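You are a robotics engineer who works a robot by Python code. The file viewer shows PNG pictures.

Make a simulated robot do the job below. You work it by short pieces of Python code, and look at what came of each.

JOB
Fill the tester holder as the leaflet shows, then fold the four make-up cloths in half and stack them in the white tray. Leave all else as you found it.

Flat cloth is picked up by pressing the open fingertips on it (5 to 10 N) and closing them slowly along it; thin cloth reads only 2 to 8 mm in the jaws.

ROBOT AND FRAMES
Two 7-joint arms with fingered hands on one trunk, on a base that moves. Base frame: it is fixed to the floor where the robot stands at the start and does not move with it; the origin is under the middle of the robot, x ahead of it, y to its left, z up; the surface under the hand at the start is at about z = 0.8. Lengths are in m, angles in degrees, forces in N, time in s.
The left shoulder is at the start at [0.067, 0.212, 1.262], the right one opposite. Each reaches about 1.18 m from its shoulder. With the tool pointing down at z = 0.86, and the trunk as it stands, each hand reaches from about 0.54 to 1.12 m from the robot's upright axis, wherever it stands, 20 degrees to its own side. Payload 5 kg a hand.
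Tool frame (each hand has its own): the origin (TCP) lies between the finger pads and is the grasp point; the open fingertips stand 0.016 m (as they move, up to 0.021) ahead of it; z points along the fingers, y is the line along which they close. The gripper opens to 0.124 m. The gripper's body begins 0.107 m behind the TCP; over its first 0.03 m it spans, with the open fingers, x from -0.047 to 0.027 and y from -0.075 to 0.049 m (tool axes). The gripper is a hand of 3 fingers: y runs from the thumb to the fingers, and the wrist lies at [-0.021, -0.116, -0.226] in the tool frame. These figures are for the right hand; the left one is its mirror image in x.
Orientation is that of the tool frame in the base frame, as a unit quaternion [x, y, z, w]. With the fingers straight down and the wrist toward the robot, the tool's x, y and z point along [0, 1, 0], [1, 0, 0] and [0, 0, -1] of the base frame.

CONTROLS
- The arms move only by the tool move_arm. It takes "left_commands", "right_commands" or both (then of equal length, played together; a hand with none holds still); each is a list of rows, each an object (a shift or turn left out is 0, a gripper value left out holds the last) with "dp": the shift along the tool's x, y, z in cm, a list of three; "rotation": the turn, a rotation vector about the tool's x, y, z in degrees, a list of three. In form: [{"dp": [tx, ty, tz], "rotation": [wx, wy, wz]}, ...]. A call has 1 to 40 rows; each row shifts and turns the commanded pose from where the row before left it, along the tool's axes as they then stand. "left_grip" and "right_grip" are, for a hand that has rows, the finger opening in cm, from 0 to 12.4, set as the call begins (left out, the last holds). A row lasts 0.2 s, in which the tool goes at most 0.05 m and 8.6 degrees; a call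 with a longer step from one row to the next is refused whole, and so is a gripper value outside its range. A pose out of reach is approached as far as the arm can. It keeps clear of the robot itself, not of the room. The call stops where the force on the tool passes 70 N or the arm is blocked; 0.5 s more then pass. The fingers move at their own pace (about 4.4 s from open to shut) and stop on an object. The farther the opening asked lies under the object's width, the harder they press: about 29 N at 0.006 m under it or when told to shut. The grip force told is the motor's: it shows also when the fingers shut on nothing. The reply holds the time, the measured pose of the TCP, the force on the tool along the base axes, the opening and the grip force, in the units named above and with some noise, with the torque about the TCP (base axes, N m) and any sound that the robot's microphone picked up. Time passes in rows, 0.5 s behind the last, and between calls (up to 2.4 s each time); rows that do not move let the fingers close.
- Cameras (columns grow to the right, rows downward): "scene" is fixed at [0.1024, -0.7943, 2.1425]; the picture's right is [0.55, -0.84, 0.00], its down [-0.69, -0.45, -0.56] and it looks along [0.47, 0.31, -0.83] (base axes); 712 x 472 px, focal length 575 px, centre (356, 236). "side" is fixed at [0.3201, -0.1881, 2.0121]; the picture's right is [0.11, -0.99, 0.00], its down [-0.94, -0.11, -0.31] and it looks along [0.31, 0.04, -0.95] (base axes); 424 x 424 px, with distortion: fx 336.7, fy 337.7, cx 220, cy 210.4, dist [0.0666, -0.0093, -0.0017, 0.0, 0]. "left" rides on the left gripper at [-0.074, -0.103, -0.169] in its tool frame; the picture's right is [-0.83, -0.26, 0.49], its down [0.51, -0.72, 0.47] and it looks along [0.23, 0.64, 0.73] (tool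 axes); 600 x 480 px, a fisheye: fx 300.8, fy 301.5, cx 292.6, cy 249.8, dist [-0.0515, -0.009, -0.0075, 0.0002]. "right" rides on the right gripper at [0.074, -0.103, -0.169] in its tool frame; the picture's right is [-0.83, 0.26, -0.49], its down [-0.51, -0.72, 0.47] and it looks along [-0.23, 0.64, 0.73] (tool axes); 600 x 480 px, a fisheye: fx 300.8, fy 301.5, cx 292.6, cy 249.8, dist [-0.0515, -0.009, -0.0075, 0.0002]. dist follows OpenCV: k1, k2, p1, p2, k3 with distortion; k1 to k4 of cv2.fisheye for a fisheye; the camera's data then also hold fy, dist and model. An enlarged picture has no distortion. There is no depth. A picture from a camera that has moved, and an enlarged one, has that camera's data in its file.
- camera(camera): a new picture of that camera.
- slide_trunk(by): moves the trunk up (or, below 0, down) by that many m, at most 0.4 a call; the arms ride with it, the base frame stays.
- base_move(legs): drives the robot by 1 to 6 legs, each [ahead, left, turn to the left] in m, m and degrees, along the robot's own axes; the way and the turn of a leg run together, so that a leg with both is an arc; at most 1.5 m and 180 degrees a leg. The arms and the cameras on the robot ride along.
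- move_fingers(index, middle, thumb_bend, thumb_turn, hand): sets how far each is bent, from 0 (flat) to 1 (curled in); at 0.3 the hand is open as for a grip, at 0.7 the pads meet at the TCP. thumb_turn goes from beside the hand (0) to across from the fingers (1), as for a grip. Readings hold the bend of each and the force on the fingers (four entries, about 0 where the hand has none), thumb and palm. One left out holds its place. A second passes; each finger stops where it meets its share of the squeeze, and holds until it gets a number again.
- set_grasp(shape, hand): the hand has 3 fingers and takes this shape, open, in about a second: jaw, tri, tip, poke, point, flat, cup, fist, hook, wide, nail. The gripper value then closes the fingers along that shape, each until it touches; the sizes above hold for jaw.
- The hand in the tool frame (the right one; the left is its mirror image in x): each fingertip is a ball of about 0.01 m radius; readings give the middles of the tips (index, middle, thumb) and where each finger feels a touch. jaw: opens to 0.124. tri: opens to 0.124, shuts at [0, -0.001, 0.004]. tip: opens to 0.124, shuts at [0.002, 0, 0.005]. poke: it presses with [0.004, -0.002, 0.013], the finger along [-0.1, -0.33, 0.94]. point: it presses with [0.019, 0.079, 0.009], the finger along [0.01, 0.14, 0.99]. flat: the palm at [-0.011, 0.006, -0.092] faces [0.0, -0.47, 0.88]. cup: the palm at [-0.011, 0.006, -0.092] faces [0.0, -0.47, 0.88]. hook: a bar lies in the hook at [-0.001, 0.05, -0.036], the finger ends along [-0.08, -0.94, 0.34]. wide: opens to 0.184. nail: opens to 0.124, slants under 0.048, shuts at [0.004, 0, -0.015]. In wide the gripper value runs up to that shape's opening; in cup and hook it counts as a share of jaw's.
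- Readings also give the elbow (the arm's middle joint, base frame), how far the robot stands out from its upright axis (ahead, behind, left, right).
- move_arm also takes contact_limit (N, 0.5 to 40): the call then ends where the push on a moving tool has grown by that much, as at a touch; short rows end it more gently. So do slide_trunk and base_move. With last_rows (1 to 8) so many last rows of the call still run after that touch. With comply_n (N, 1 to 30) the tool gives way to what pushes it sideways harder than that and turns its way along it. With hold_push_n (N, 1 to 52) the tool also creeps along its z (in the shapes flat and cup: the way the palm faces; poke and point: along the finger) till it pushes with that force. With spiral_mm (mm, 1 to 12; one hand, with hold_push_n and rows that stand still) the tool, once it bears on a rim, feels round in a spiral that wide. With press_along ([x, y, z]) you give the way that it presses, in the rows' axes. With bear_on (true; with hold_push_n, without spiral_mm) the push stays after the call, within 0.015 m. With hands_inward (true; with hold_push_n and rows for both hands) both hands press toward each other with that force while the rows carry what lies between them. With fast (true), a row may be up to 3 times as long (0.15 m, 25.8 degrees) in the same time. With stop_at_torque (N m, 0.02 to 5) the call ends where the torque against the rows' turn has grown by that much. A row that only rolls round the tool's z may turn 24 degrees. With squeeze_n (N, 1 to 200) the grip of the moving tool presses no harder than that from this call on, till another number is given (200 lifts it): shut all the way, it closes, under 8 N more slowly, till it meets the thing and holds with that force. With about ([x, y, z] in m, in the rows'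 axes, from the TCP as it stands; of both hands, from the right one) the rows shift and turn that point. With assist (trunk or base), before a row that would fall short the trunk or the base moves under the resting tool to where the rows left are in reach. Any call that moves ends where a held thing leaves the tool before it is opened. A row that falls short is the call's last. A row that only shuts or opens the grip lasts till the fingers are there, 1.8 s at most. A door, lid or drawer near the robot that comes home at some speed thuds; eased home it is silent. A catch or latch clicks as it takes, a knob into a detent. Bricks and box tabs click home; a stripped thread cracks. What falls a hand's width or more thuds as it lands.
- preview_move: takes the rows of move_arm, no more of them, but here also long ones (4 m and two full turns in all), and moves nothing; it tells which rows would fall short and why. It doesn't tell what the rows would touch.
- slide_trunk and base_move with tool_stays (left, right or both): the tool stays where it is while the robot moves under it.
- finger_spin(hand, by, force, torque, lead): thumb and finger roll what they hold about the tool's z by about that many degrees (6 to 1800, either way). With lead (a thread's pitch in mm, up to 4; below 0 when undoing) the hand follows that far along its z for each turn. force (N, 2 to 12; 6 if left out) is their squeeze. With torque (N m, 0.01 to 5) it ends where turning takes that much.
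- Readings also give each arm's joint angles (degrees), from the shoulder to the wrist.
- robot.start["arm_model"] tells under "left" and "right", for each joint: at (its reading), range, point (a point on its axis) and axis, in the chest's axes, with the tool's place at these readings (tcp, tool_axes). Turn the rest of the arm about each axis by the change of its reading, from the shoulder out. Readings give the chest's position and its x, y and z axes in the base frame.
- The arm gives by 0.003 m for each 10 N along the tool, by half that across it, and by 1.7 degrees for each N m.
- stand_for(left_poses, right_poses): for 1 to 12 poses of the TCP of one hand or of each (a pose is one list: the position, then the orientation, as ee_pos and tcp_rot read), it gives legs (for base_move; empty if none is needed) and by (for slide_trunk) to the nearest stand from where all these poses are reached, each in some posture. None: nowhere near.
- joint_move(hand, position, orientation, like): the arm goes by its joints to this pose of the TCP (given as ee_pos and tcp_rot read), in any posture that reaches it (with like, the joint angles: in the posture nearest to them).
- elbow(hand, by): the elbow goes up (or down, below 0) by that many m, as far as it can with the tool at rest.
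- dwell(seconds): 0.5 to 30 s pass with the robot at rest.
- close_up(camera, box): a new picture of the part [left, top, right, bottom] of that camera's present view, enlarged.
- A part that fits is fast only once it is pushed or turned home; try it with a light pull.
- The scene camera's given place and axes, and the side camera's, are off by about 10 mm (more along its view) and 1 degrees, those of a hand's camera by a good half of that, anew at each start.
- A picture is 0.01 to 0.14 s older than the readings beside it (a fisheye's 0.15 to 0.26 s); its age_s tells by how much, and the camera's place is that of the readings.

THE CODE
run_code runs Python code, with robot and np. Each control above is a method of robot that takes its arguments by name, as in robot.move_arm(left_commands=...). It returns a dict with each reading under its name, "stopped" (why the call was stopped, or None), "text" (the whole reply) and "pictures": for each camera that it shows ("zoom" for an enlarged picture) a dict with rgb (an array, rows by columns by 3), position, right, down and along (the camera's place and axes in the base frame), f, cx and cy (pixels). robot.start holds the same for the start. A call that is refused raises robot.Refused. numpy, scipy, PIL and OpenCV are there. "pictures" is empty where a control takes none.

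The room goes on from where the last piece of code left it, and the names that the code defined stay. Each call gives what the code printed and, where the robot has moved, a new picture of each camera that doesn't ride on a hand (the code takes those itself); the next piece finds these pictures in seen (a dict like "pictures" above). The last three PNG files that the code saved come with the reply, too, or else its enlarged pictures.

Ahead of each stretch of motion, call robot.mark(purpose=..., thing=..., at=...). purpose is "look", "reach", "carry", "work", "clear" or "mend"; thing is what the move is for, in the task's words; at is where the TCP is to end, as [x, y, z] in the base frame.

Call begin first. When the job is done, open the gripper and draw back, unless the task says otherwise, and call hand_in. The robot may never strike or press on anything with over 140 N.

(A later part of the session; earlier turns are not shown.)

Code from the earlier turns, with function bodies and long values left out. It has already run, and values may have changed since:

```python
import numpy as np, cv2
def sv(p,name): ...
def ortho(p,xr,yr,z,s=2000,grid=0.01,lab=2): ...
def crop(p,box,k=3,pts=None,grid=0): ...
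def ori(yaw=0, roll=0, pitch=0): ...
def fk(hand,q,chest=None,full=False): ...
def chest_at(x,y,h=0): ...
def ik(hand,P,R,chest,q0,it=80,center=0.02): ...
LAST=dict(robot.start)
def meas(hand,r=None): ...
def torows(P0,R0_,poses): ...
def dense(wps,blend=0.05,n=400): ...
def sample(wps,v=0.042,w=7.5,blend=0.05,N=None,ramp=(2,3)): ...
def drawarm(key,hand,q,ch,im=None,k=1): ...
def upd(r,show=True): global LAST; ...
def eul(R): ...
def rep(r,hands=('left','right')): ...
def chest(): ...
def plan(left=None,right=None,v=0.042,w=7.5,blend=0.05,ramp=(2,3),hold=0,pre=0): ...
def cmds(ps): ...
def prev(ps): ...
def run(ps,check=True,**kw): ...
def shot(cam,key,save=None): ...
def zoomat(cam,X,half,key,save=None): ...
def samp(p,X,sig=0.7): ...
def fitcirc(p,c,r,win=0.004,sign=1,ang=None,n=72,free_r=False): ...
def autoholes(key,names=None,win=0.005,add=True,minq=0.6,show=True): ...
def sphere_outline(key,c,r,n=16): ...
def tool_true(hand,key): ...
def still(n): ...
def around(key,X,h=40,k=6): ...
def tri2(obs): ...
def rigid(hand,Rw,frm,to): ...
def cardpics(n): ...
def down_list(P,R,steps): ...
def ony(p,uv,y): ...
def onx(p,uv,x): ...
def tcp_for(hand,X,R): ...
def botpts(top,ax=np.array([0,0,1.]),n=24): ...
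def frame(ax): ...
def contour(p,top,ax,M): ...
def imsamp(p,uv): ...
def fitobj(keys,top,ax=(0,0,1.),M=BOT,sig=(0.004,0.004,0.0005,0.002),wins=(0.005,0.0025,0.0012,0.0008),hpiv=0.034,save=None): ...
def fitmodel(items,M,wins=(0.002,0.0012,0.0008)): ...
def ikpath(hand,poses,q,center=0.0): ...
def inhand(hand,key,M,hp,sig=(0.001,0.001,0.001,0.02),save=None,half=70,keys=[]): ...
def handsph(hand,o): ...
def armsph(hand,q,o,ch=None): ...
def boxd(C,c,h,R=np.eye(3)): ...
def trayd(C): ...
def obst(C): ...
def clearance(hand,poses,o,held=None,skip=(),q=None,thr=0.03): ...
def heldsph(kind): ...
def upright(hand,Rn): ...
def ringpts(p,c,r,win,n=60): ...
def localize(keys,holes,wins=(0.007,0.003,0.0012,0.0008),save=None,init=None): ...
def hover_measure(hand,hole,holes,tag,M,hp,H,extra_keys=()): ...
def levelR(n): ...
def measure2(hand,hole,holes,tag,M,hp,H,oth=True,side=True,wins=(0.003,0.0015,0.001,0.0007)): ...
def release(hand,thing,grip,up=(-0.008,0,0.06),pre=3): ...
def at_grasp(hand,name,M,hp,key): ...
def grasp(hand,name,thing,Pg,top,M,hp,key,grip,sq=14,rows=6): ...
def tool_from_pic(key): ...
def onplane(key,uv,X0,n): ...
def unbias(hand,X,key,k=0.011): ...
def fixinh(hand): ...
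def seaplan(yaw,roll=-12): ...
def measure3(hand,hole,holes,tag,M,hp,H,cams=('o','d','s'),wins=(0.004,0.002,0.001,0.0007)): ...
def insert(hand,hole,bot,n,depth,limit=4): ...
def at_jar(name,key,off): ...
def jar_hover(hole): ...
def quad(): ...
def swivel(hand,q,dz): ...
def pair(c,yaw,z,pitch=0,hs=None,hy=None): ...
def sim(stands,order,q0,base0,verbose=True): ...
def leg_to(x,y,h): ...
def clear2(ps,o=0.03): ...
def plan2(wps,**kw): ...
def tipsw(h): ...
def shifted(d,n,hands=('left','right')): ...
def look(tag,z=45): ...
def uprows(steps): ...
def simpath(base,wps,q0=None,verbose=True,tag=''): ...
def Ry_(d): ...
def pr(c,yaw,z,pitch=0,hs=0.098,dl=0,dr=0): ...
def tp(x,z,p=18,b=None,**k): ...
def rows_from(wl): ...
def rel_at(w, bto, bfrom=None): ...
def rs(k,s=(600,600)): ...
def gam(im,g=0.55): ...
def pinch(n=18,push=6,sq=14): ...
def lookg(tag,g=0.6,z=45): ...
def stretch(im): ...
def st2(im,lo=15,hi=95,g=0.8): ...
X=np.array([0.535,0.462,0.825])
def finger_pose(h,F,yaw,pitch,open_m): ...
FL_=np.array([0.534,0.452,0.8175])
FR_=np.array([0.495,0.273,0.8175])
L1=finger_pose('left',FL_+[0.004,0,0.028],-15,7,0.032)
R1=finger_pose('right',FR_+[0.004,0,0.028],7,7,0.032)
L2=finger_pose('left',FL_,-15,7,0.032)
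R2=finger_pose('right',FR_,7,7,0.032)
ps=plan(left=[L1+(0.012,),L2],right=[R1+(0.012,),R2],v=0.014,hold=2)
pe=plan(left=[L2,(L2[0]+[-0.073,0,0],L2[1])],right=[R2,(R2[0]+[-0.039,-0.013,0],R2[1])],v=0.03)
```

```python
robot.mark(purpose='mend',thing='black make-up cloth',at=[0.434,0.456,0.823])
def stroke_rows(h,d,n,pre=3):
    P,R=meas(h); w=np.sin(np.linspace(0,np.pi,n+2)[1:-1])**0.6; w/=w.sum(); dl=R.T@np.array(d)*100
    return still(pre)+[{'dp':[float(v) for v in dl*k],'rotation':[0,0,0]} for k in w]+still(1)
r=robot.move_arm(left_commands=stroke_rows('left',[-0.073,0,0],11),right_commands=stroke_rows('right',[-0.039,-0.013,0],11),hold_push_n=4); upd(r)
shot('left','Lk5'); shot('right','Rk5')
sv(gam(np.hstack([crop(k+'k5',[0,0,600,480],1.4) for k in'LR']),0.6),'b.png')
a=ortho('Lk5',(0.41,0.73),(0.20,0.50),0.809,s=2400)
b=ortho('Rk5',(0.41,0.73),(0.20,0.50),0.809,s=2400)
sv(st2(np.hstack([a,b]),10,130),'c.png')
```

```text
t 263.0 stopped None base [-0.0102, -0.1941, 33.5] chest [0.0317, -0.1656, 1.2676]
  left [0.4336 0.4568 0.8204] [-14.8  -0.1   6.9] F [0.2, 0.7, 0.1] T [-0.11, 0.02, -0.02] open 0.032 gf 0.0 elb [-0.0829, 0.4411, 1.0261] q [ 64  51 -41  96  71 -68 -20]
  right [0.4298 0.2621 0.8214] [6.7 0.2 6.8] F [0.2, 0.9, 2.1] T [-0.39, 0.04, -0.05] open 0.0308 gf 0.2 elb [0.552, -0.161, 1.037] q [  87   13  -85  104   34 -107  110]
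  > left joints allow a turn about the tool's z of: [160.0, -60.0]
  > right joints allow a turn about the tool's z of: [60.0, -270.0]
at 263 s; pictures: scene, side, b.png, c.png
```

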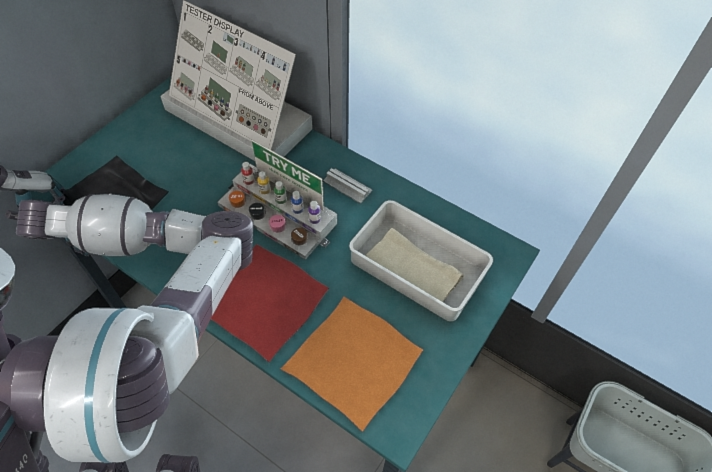

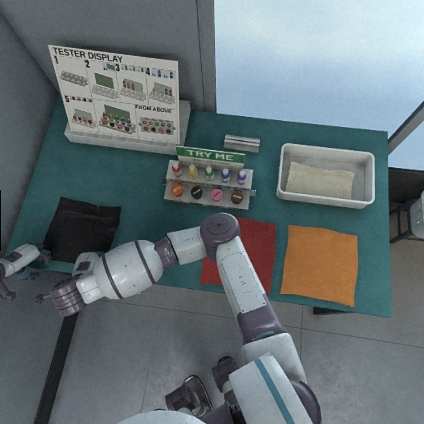

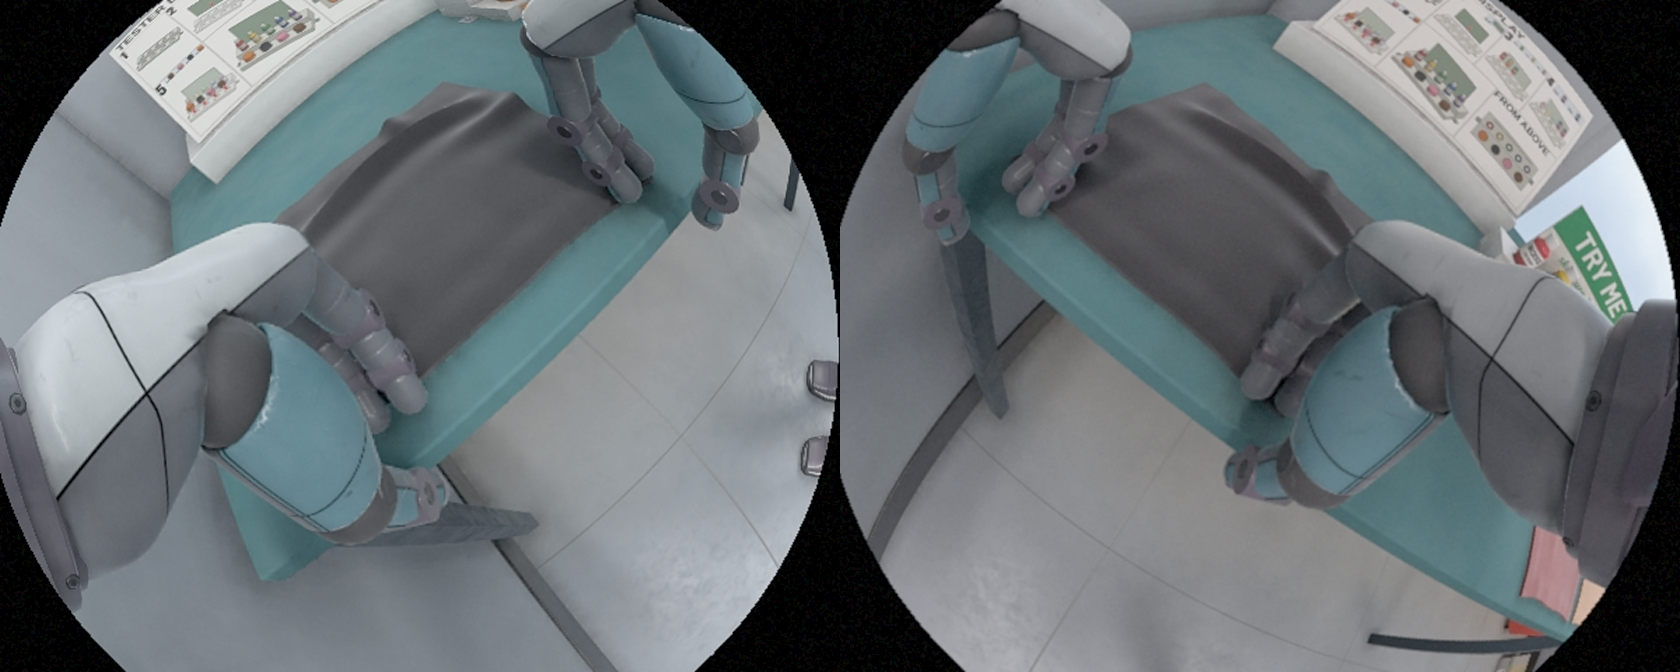

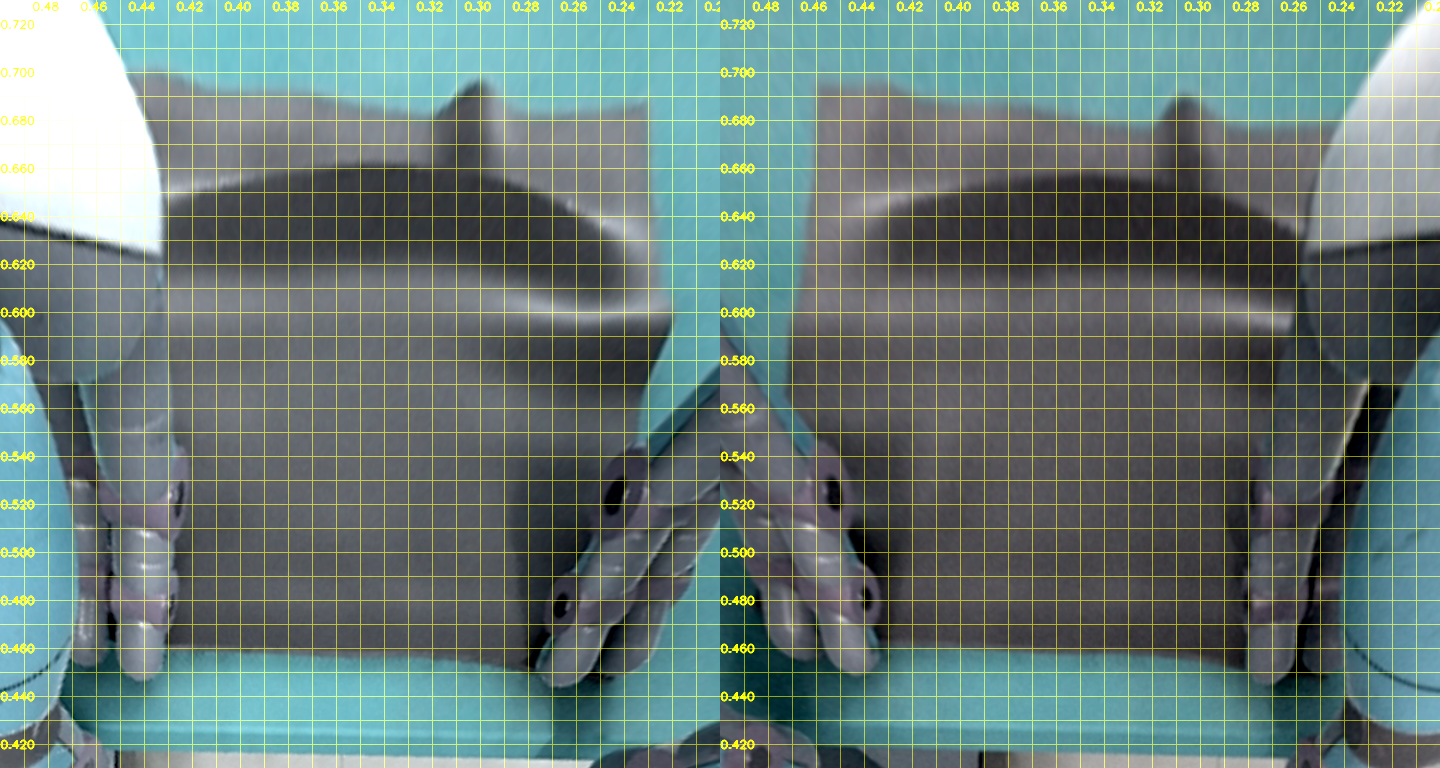

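```python
c,yaw=(0.577,0.3495),-4.7
robot.mark(purpose='mend',thing='black make-up cloth',at=[0.585,0.447,0.82])
PL,RL=meas('left'); PR,RR=meas('right')
w0=dict(left=(PL+[0.005,0,0.022],RL),right=(PR+[0.005,0,0.022],RR),b=0.012)
w1=pr(c,yaw,0.845); w1['b']=0.015
ps=plan2([w0,w1,pr(c,yaw,0.8225)],v=0.025,ramp=(2,3))
clear2(ps,0.016)
r=run(ps)
r1=robot.move_arm(left_commands=still(3),right_commands=still(3),hold_push_n=6); upd(r1)
print(LAST['left_fingertips'],LAST['right_fingertips'])
r2=robot.move_arm(left_commands=still(5),right_commands=still(5),hold_push_n=6,left_grip=1.2,right_grip=1.2,squeeze_n=14); upd(r2)
print(LAST['left_fingertips'],LAST['right_fingertips'])
lookg('k6')
```

```text
{'wall': 0.063, 'arms': 0.038, 'err': 0.0, 'lim': 7.302} {('l', 'table'): (0.001, 'hand', 9), ('r', 'table'): (0.0, 'hand', 9)} L [ 72  36 -43  80  66 -64 -22] R [  91   19  -85   97   31 -100  105]
preview 10 rows: every row is in reach
t 265.5 stopped None base [-0.0102, -0.1941, 33.5] chest [0.0318, -0.1656, 1.2682]
  left [0.585  0.4463 0.8215] [-13.1  -0.    0.2] F [-0.1, 0.4, 0.3] T [-0.05, 0.01, 0.01] open 0.032 gf 0.2 elb [0.0451, 0.41, 1.002] q [ 72  36 -43  80  66 -64 -22]
  right [0.5691 0.2523 0.8218] [ 3.4 -0.2  0.3] F [0.6, 1.3, 0.9] T [-0.36, 0.05, -0.08] open 0.0313 gf 0.1 elb [0.581, -0.1988, 1.0662] q [  90   18  -85   97   31 -100  104]
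  > left joints allow a turn about the tool's z of: [140.0, -60.0]
  > right joints allow a turn about the tool's z of: [70.0, -260.0]
t 266.6 stopped None base [-0.0102, -0.1941, 33.5] chest [0.0312, -0.1661, 1.2684]
  left [0.5852 0.4462 0.8196] [-13.    0.2   0. ] F [0.0, 0.8, 5.7] T [-0.04, -0.03, -0.01] open 0.0303 gf 0.1 elb [0.0451, 0.4092, 1.001] q [ 72  36 -43  80  66 -64 -22]
  right [0.5688 0.2523 0.8191] [ 3.4 -0.2  0.3] F [1.4, 2.4, 3.3] T [-0.39, 0.02, -0.09] open 0.0313 gf 0.2 elb [0.5802, -0.2, 1.064] q [  90   18  -85   97   30 -100  104]
  > left_mean force: [0.21, 0.65, 3.49]
  > right_mean force: [1.0, 1.96, 2.09]
  > left joints allow a turn about the tool's z of: [140.0, -60.0]
  > right joints allow a turn about the tool's z of: [70.0, -260.0]
[[-0.0085, 0.0246, 0.0041], [0.0147, 0.0253, 0.0046], [-0.0002, -0.0278, 0.0038]] [[0.0084, 0.0265, 0.0055], [-0.0156, 0.0262, 0.0057], [-0.0001, -0.0268, 0.0036]]
t 268.9 stopped None base [-0.0102, -0.1941, 33.5] chest [0.031, -0.1664, 1.2684]
  left [0.5857 0.446  0.8184] [-13.    0.1  -0.1] F [1.5, -0.5, 7.0] T [-0.03, -0.05, 0.0] open 0.0105 gf 1.4 elb [0.0451, 0.4089, 1.0001] q [ 72  36 -43  79  66 -64 -23]
  right [0.5678 0.2523 0.8188] [ 3.5 -0.2  0.3] F [0.9, 2.3, 5.3] T [-0.39, 0.04, -0.09] open 0.0082 gf 1.0 elb [0.58, -0.199, 1.063] q [  90   18  -85   97   30 -100  104]
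  > left_mean force: [1.48, 0.11, 5.34]
  > right_mean force: [0.37, 1.56, 5.35]
  > left joints allow a turn about the tool's z of: [110.0, -60.0]
  > right joints allow a turn about the tool's z of: [70.0, -260.0]
[[-0.009, 0.013, 0.0044], [0.0159, 0.015, 0.0037], [0.0002, -0.012, 0.0022]] [[0.0087, 0.0117, 0.0048], [-0.0157, 0.0141, 0.0054], [-0.0004, -0.0129, 0.003]]
at 269 s; pictures: scene, side, b.png, a.png
```

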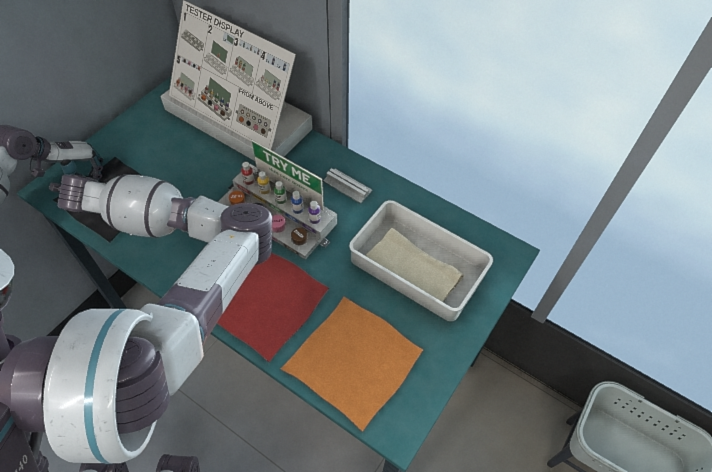

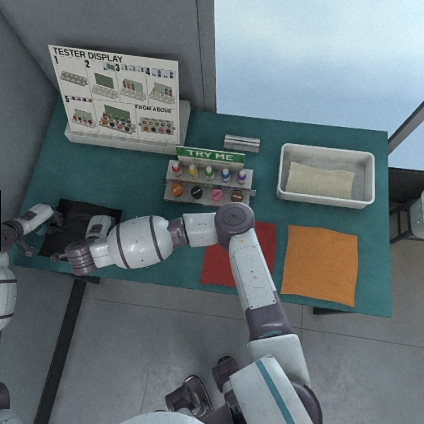

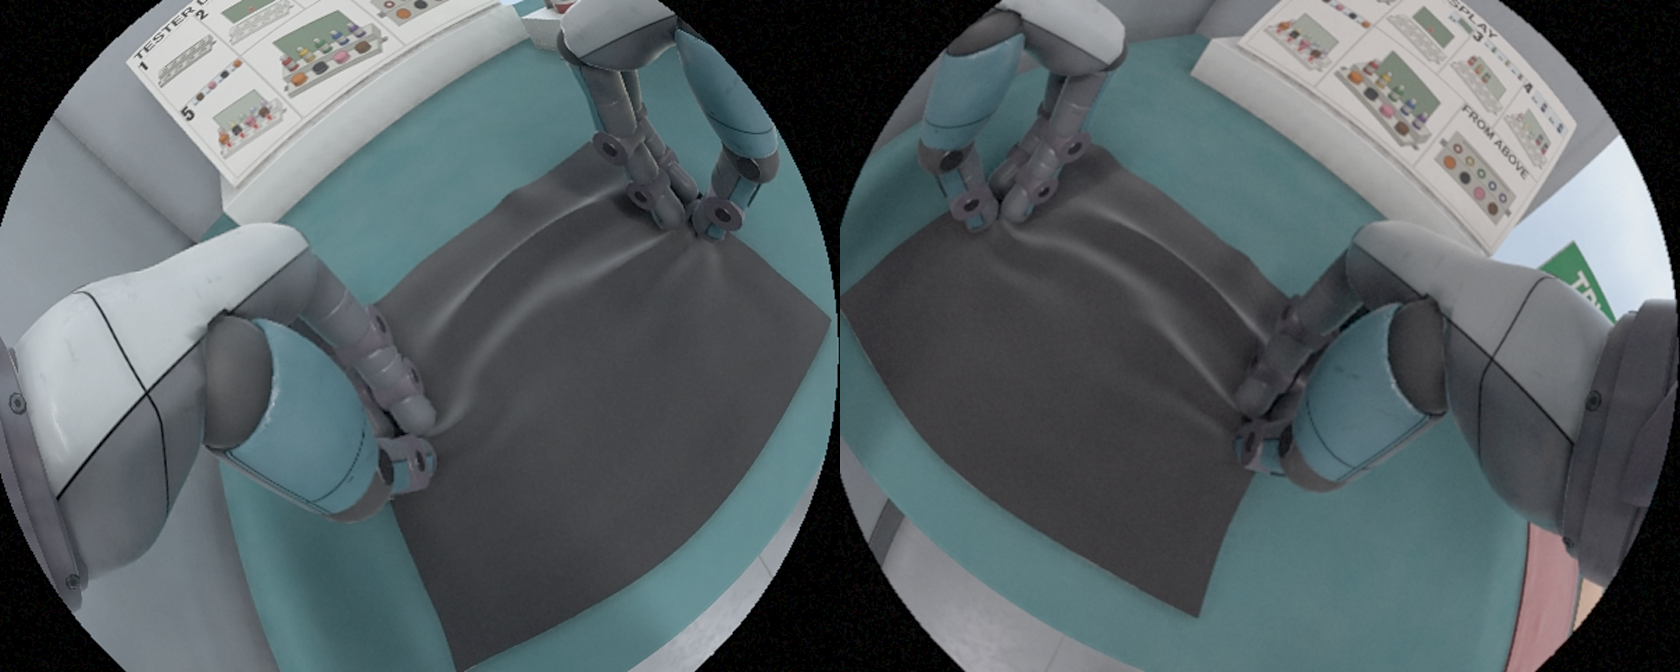

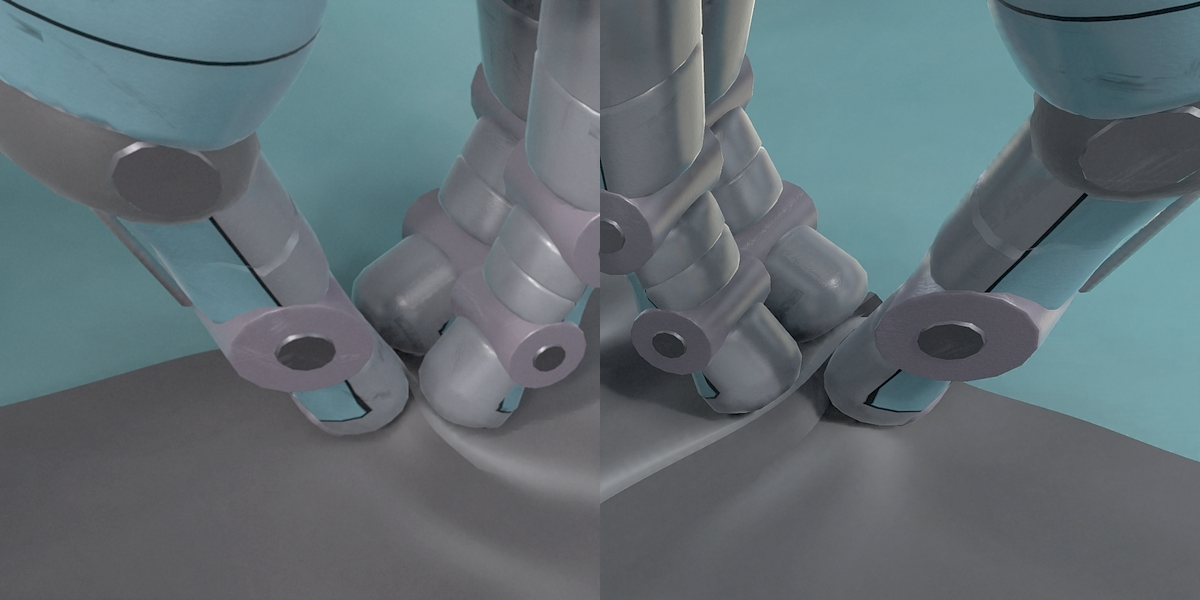

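```python
a=ortho('Lk6',(0.43,0.72),(0.20,0.50),0.809,s=2400)
b=ortho('Rk6',(0.43,0.72),(0.20,0.50),0.809,s=2400)
sv(st2(np.hstack([a,b]),10,130),'c.png')
zoomat('left',np.array([0.569,0.25,0.815]),25,'n1'); zoomat('right',np.array([0.585,0.445,0.815]),25,'n2')
zoomat('left',np.array([0.585,0.43,0.812]),45,'n3'); zoomat('right',np.array([0.569,0.265,0.812]),45,'n4')
sv(np.vstack([np.hstack([st2(rs('n2'),10,100),st2(rs('n1'),10,100)]),np.hstack([st2(rs('n3'),10,100),st2(rs('n4'),10,100)])]),'b.png')
```

```text
at 269 s; pictures: c.png, b.png
```

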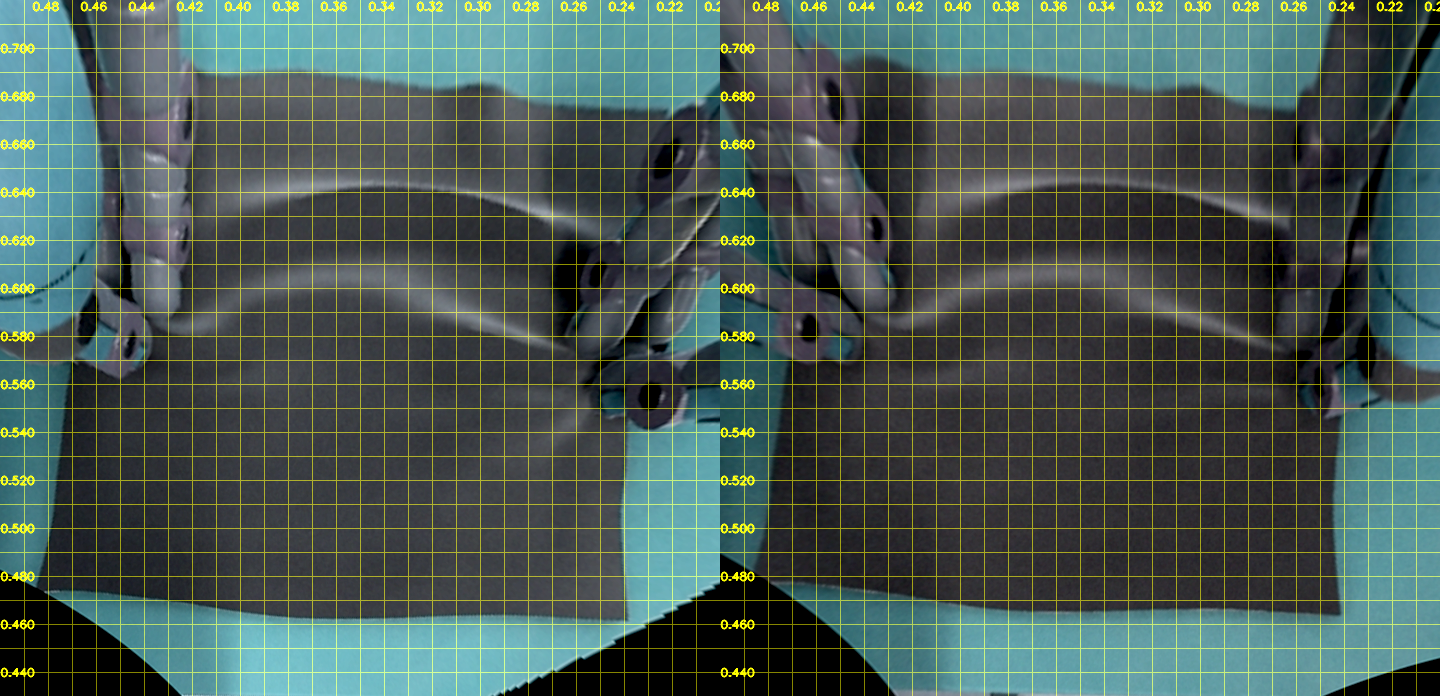

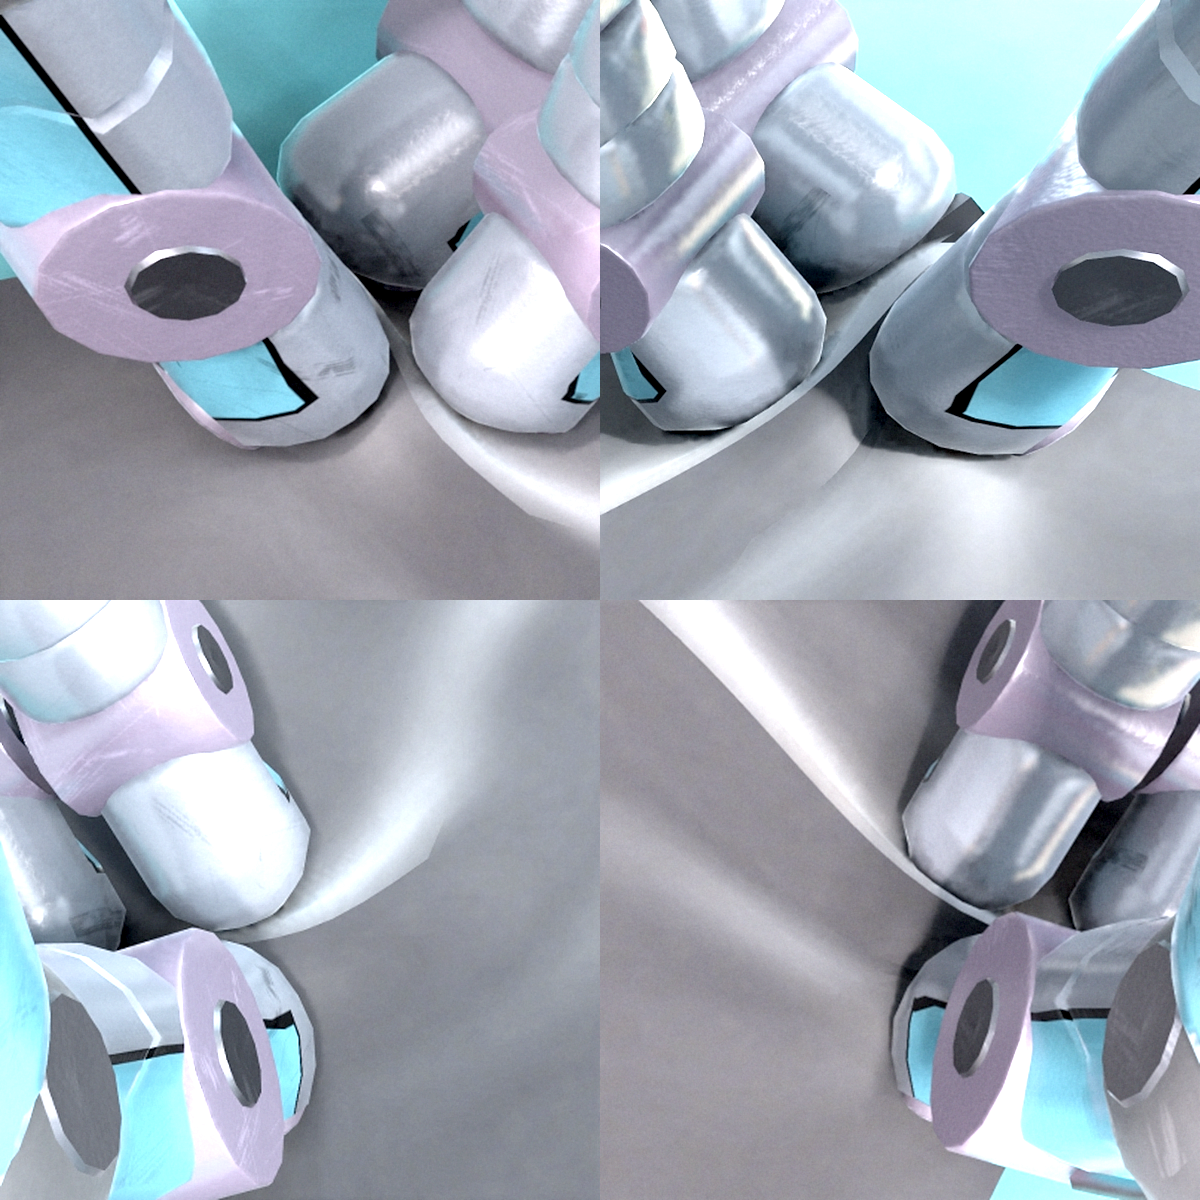

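```python
robot.mark(purpose='mend',thing='black make-up cloth',at=[0.585,0.447,0.83])
st=[0.006,0.005,0.001,0,0,0]
r=robot.move_arm(left_commands=uprows(st),right_commands=uprows(st),left_grip=3.6,right_grip=3.6); upd(r)
print(tipsw('left'),tipsw('right'))
shot('left','Lk7'); shot('right','Rk7')
a=ortho('Lk7',(0.43,0.72),(0.20,0.50),0.809,s=2400)
b=ortho('Rk7',(0.43,0.72),(0.20,0.50),0.809,s=2400)
sv(st2(np.hstack([a,b]),10,130),'c.png')
zoomat('left',np.array([0.569,0.25,0.815]),45,'n1'); zoomat('right',np.array([0.585,0.445,0.815]),45,'n2')
zoomat('left',np.array([0.585,0.43,0.812]),60,'n3'); zoomat('right',np.array([0.569,0.265,0.812]),60,'n4')
sv(np.vstack([np.hstack([st2(rs('n2'),10,100),st2(rs('n1'),10,100)]),np.hstack([st2(rs('n3'),10,100),st2(rs('n4'),10,100)])]),'b.png')
```

```text
t 270.2 stopped None base [-0.0102, -0.1941, 33.5] chest [0.0316, -0.1656, 1.2684]
  left [0.5851 0.4462 0.8269] [-13.   -0.    0.2] F [0.3, 0.6, -0.1] T [-0.1, 0.04, -0.03] open 0.0367 gf 0.1 elb [0.045, 0.411, 1.004] q [ 72  36 -43  80  66 -65 -22]
  right [0.5686 0.2524 0.8282] [ 3.4 -0.2  0.3] F [0.7, 1.3, 0.7] T [-0.37, 0.06, -0.09] open 0.0362 gf 0.0 elb [0.5812, -0.1992, 1.0669] q [  90   18  -84   97   31 -101  104]
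  > left_mean force: [0.24, 0.53, -0.07]
  > right_mean force: [0.73, 1.26, 0.74]
  > left joints allow a turn about the tool's z of: [140.0, -60.0]
  > right joints allow a turn about the tool's z of: [70.0, -260.0]
[[0.6112 0.4309 0.8217]
 [0.6165 0.4547 0.8222]
 [0.5561 0.4522 0.8248]] [[0.595  0.2633 0.8234]
 [0.5962 0.2383 0.823 ]
 [0.5408 0.2504 0.8248]]
at 270 s; pictures: scene, side, c.png, b.png
```

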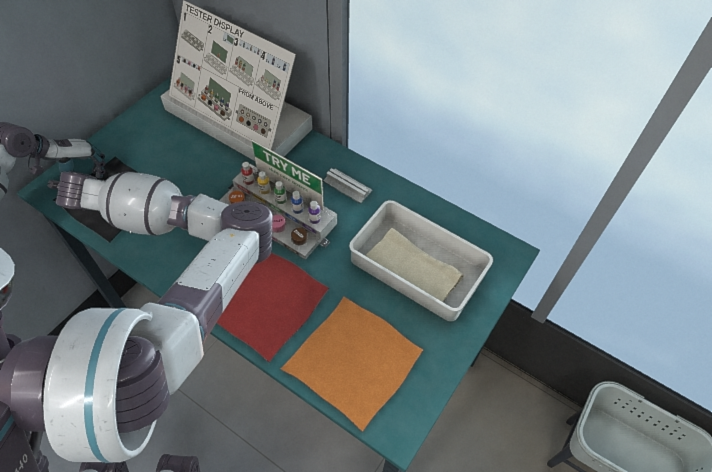

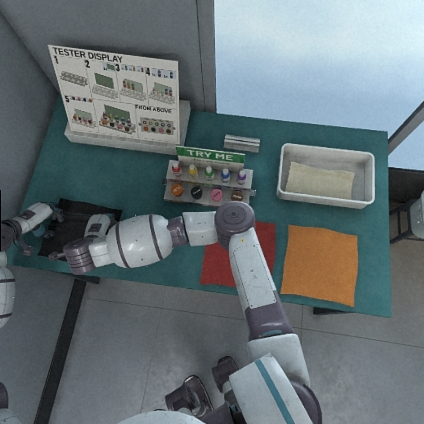

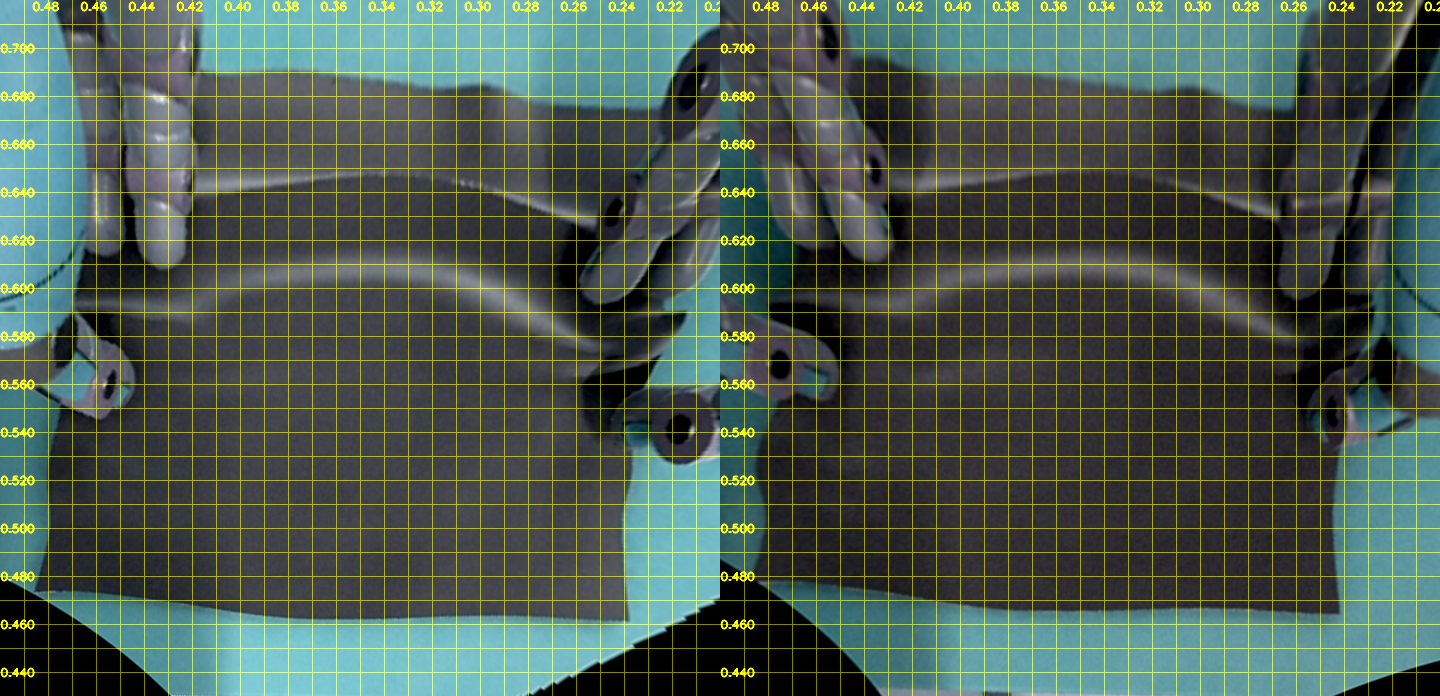

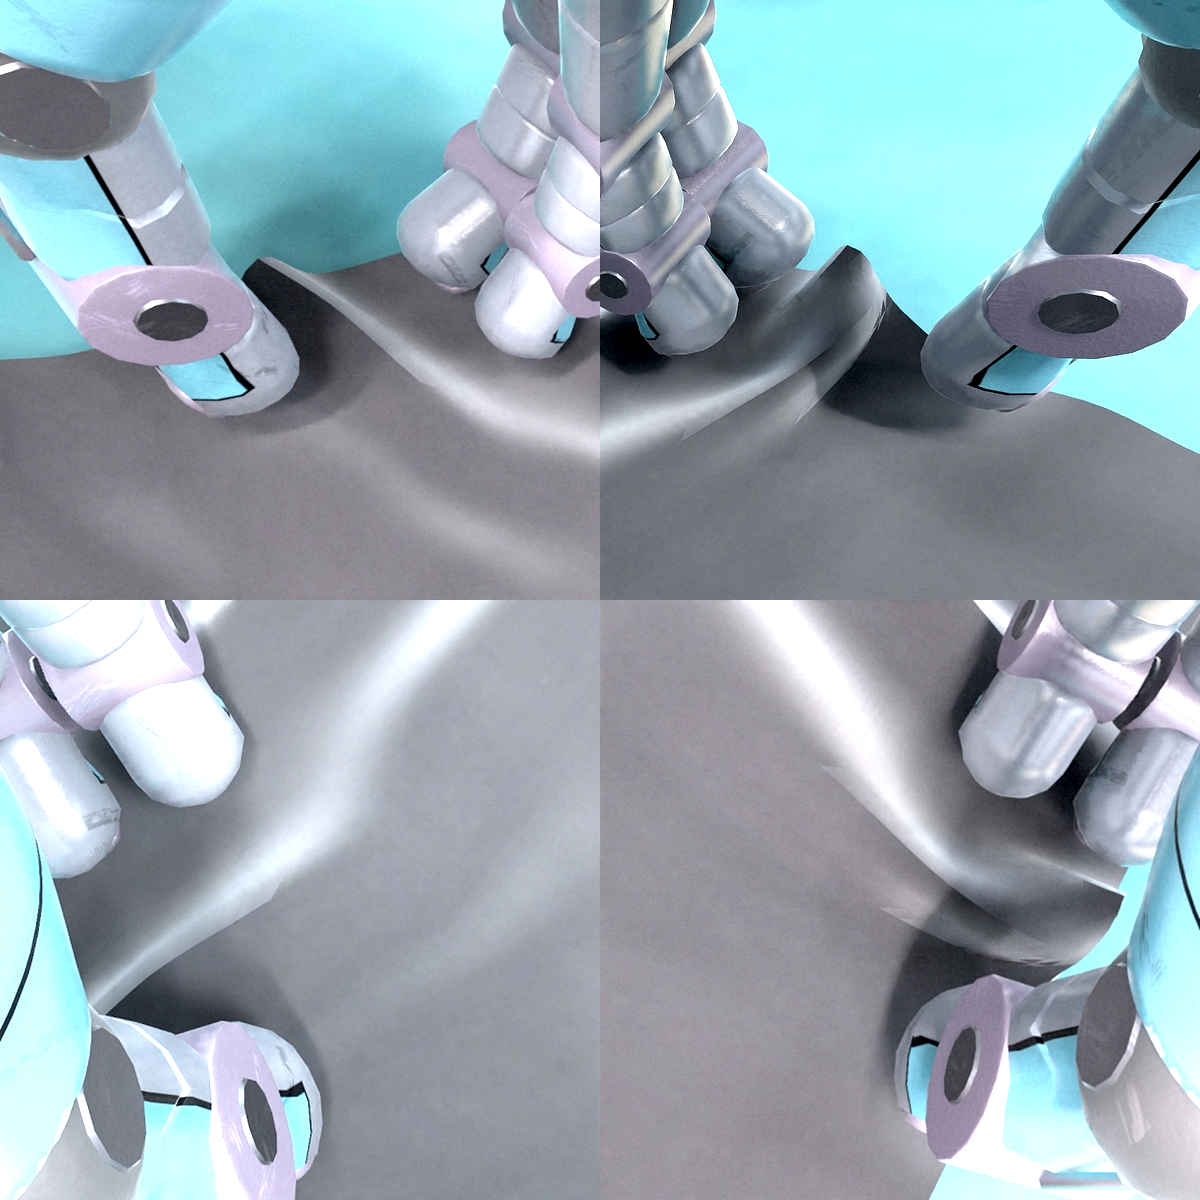

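```python
robot.mark(purpose='work',thing='black make-up cloth',at=[0.585,0.447,0.819])
PL,RL=meas('left'); PR,RR=meas('right')
def to_rows(h,d,n):
    P,R=meas(h); dl=R.T@np.array(d)*100/n
    return [{'dp':[float(v) for v in dl],'rotation':[0,0,0]} for _ in range(n)]
r1=robot.move_arm(left_commands=to_rows('left',[0,0,0.821-PL[2]],2)+still(2),right_commands=to_rows('right',[0.002,0,0.821-PR[2]],2)+still(2),hold_push_n=6); upd(r1)
r2=robot.move_arm(left_commands=still(7),right_commands=still(7),hold_push_n=6,left_grip=0,right_grip=0,squeeze_n=13); upd(r2)
print(LAST['left_fingertips'],LAST['right_fingertips'])
def pinchpics(t,lo=10,hi=100):
    shot('left','L'+t); shot('right','R'+t)
    sv(gam(np.hstack([crop(k+t,[0,0,600,480],1.4) for k in'LR']),0.6),'b.png')
    PL=meas('left')[0]-[0,0,0.003]; PR=meas('right')[0]-[0,0,0.003]
    zoomat('left',PR,35,'n1'); zoomat('right',PL,35,'n2'); zoomat('left',PL,50,'n3'); zoomat('right',PR,50,'n4')
    sv(np.vstack([np.hstack([st2(rs('n2'),lo,hi),st2(rs('n1'),lo,hi)]),np.hstack([st2(rs('n3'),lo,hi),st2(rs('n4'),lo,hi)])]),'a.png')
pinchpics('k8')
```

```text
t 271.5 stopped None base [-0.0102, -0.1941, 33.5] chest [0.0307, -0.1664, 1.2685]
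  left [0.5857 0.4462 0.8188] [-13.1   0.2   0. ] F [0.0, 0.6, 7.7] T [-0.04, 0.04, -0.02] open 0.0372 gf 0.0 elb [0.0449, 0.408, 0.9998] q [ 72  36 -43  79  66 -64 -22]
  right [0.57   0.2522 0.8189] [ 3.4 -0.2  0.3] F [1.0, 2.2, 5.5] T [-0.34, 0.09, -0.07] open 0.0343 gf 0.1 elb [0.579, -0.2, 1.062] q [  90   18  -85   96   30 -100  104]
  > left_mean force: [0.07, 0.68, 7.31]
  > right_mean force: [1.13, 2.39, 4.64]
  > left joints allow a turn about the tool's z of: [140.0, -60.0]
  > right joints allow a turn about the tool's z of: [70.0, -260.0]
t 275.8 stopped None base [-0.0102, -0.1941, 33.5] chest [0.0308, -0.1666, 1.2684]
  left [0.5859 0.446  0.8186] [-13.1   0.    0. ] F [1.8, 0.5, 6.3] T [-0.1, -0.01, 0.02] open 0.0034 gf 13.2 elb [0.0461, 0.4079, 0.9999] q [ 72  36 -43  79  66 -64 -23]
  right [0.5699 0.2517 0.8181] [ 3.4 -0.2  0.3] F [0.2, -0.1, 6.6] T [-0.36, 0.09, -0.11] open 0.002 gf 13.0 elb [0.5791, -0.2008, 1.0611] q [  90   18  -85   96   30 -100  104]
  > left_mean force: [1.25, 0.31, 6.29]
  > right_mean force: [1.01, 1.6, 6.42]
  > left joints allow a turn about the tool's z of: [140.0, -60.0]
  > right joints allow a turn about the tool's z of: [70.0, -260.0]
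[[-0.0086, 0.0061, 0.0049], [0.0154, 0.0084, 0.004], [-0.0014, -0.0148, 0.0035]] [[0.0091, 0.0039, 0.0044], [-0.0162, 0.0058, 0.003], [0.0011, -0.0183, 0.0028]]
at 276 s; pictures: scene, side, b.png, a.png
```

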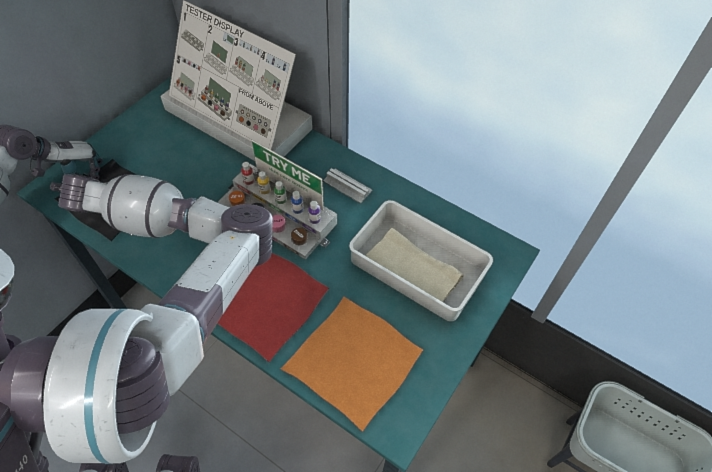

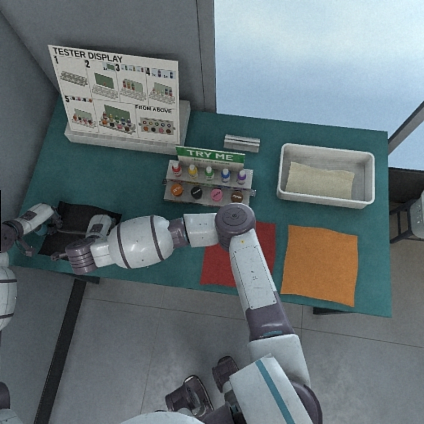

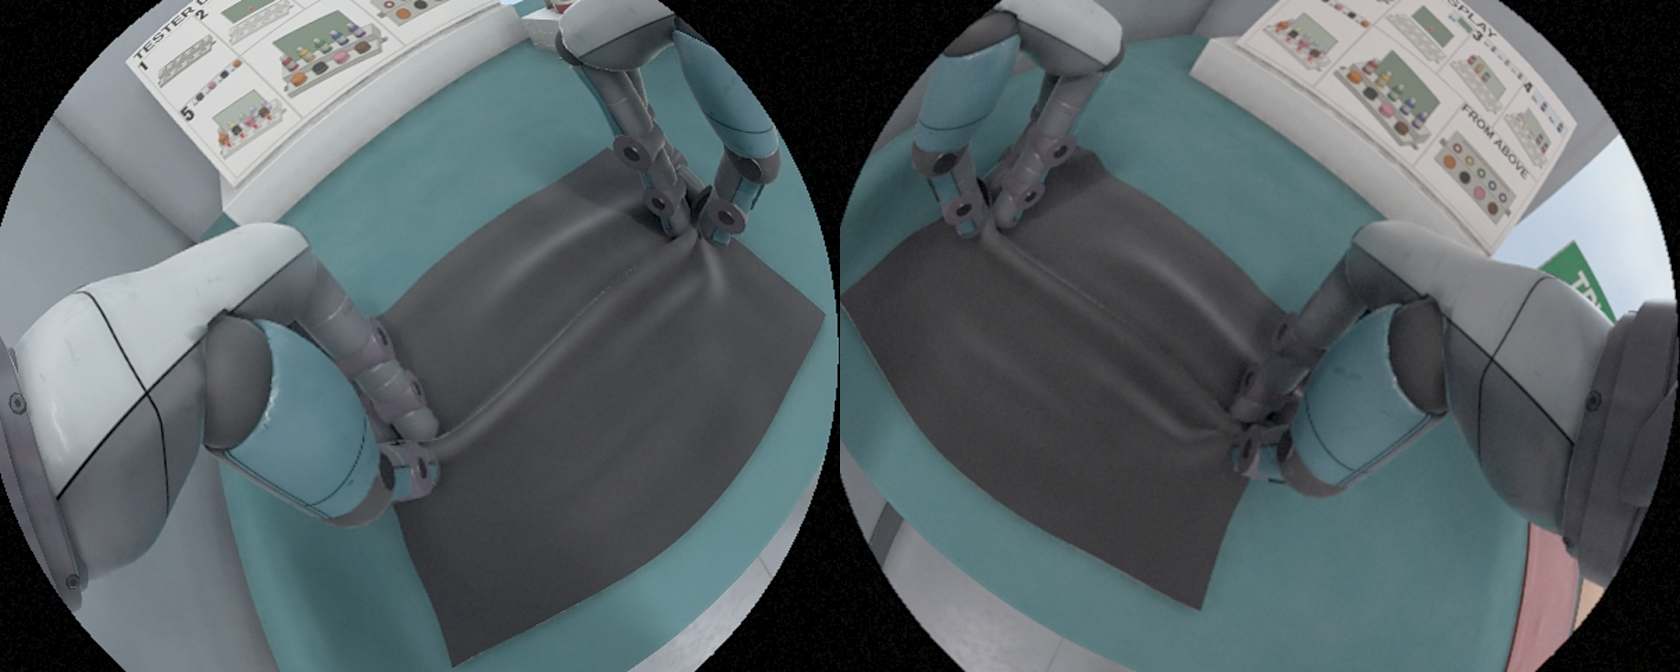

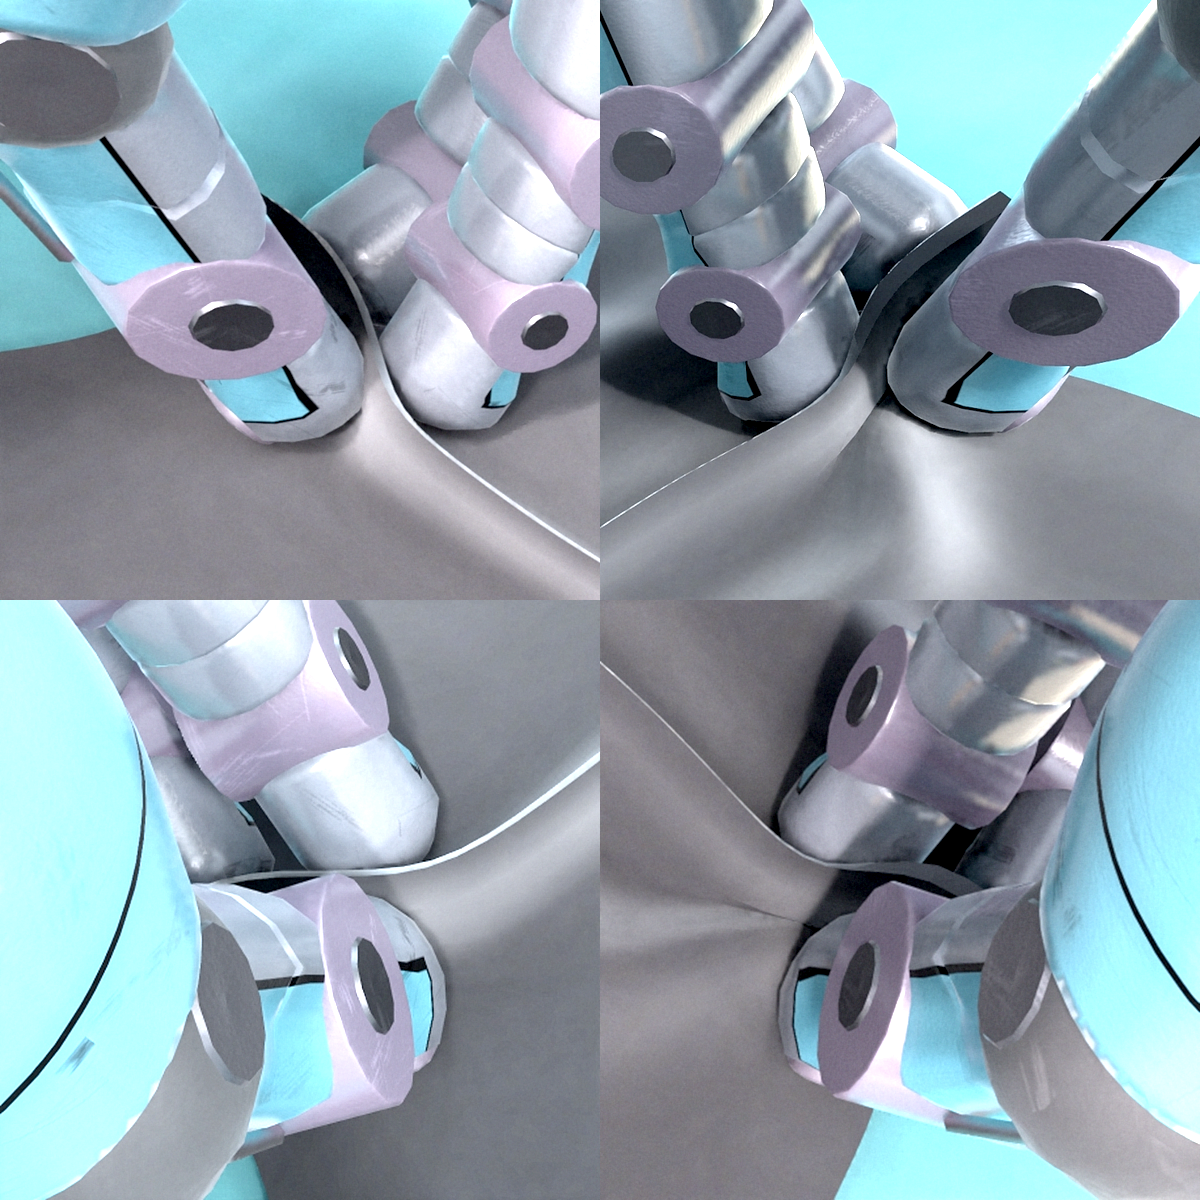

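```python
robot.mark(purpose='carry',thing='black make-up cloth',at=[0.585,0.447,0.89])
st=[0.002,0.002,0.003,0.005,0.008,0.012,0.015,0.015,0.012,0]
r4=robot.move_arm(left_commands=uprows(st),right_commands=uprows(st)); upd(r4)
print(LAST['left_fingertips'],LAST['right_fingertips'])
pinchpics('k9')
```

```text
t 278.0 stopped None base [-0.0102, -0.1941, 33.5] chest [0.0314, -0.1657, 1.2684]
  left [0.585  0.446  0.8886] [-13.   -0.    0.2] F [0.0, 0.1, 0.0] T [-0.06, 0.0, 0.02] open 0.0031 gf 13.4 elb [0.0502, 0.4218, 1.024] q [ 75  37 -41  83  67 -70 -19]
  right [0.5706 0.2527 0.8905] [ 3.4 -0.2  0.3] F [0.6, 1.6, 0.9] T [-0.37, 0.05, -0.11] open 0.0019 gf 13.1 elb [0.5901, -0.197, 1.0901] q [  93   19  -81  100   34 -105  102]
  > left joints allow a turn about the tool's z of: [140.0, -60.0]
  > right joints allow a turn about the tool's z of: [70.0, -260.0]
[[-0.0086, 0.0061, 0.0049], [0.015, 0.0085, 0.0027], [-0.0004, -0.0147, 0.0022]] [[0.01, 0.0038, 0.0048], [-0.0162, 0.0058, 0.003], [0.0016, -0.018, 0.0032]]
at 278 s; pictures: scene, side, b.png, a.png
```

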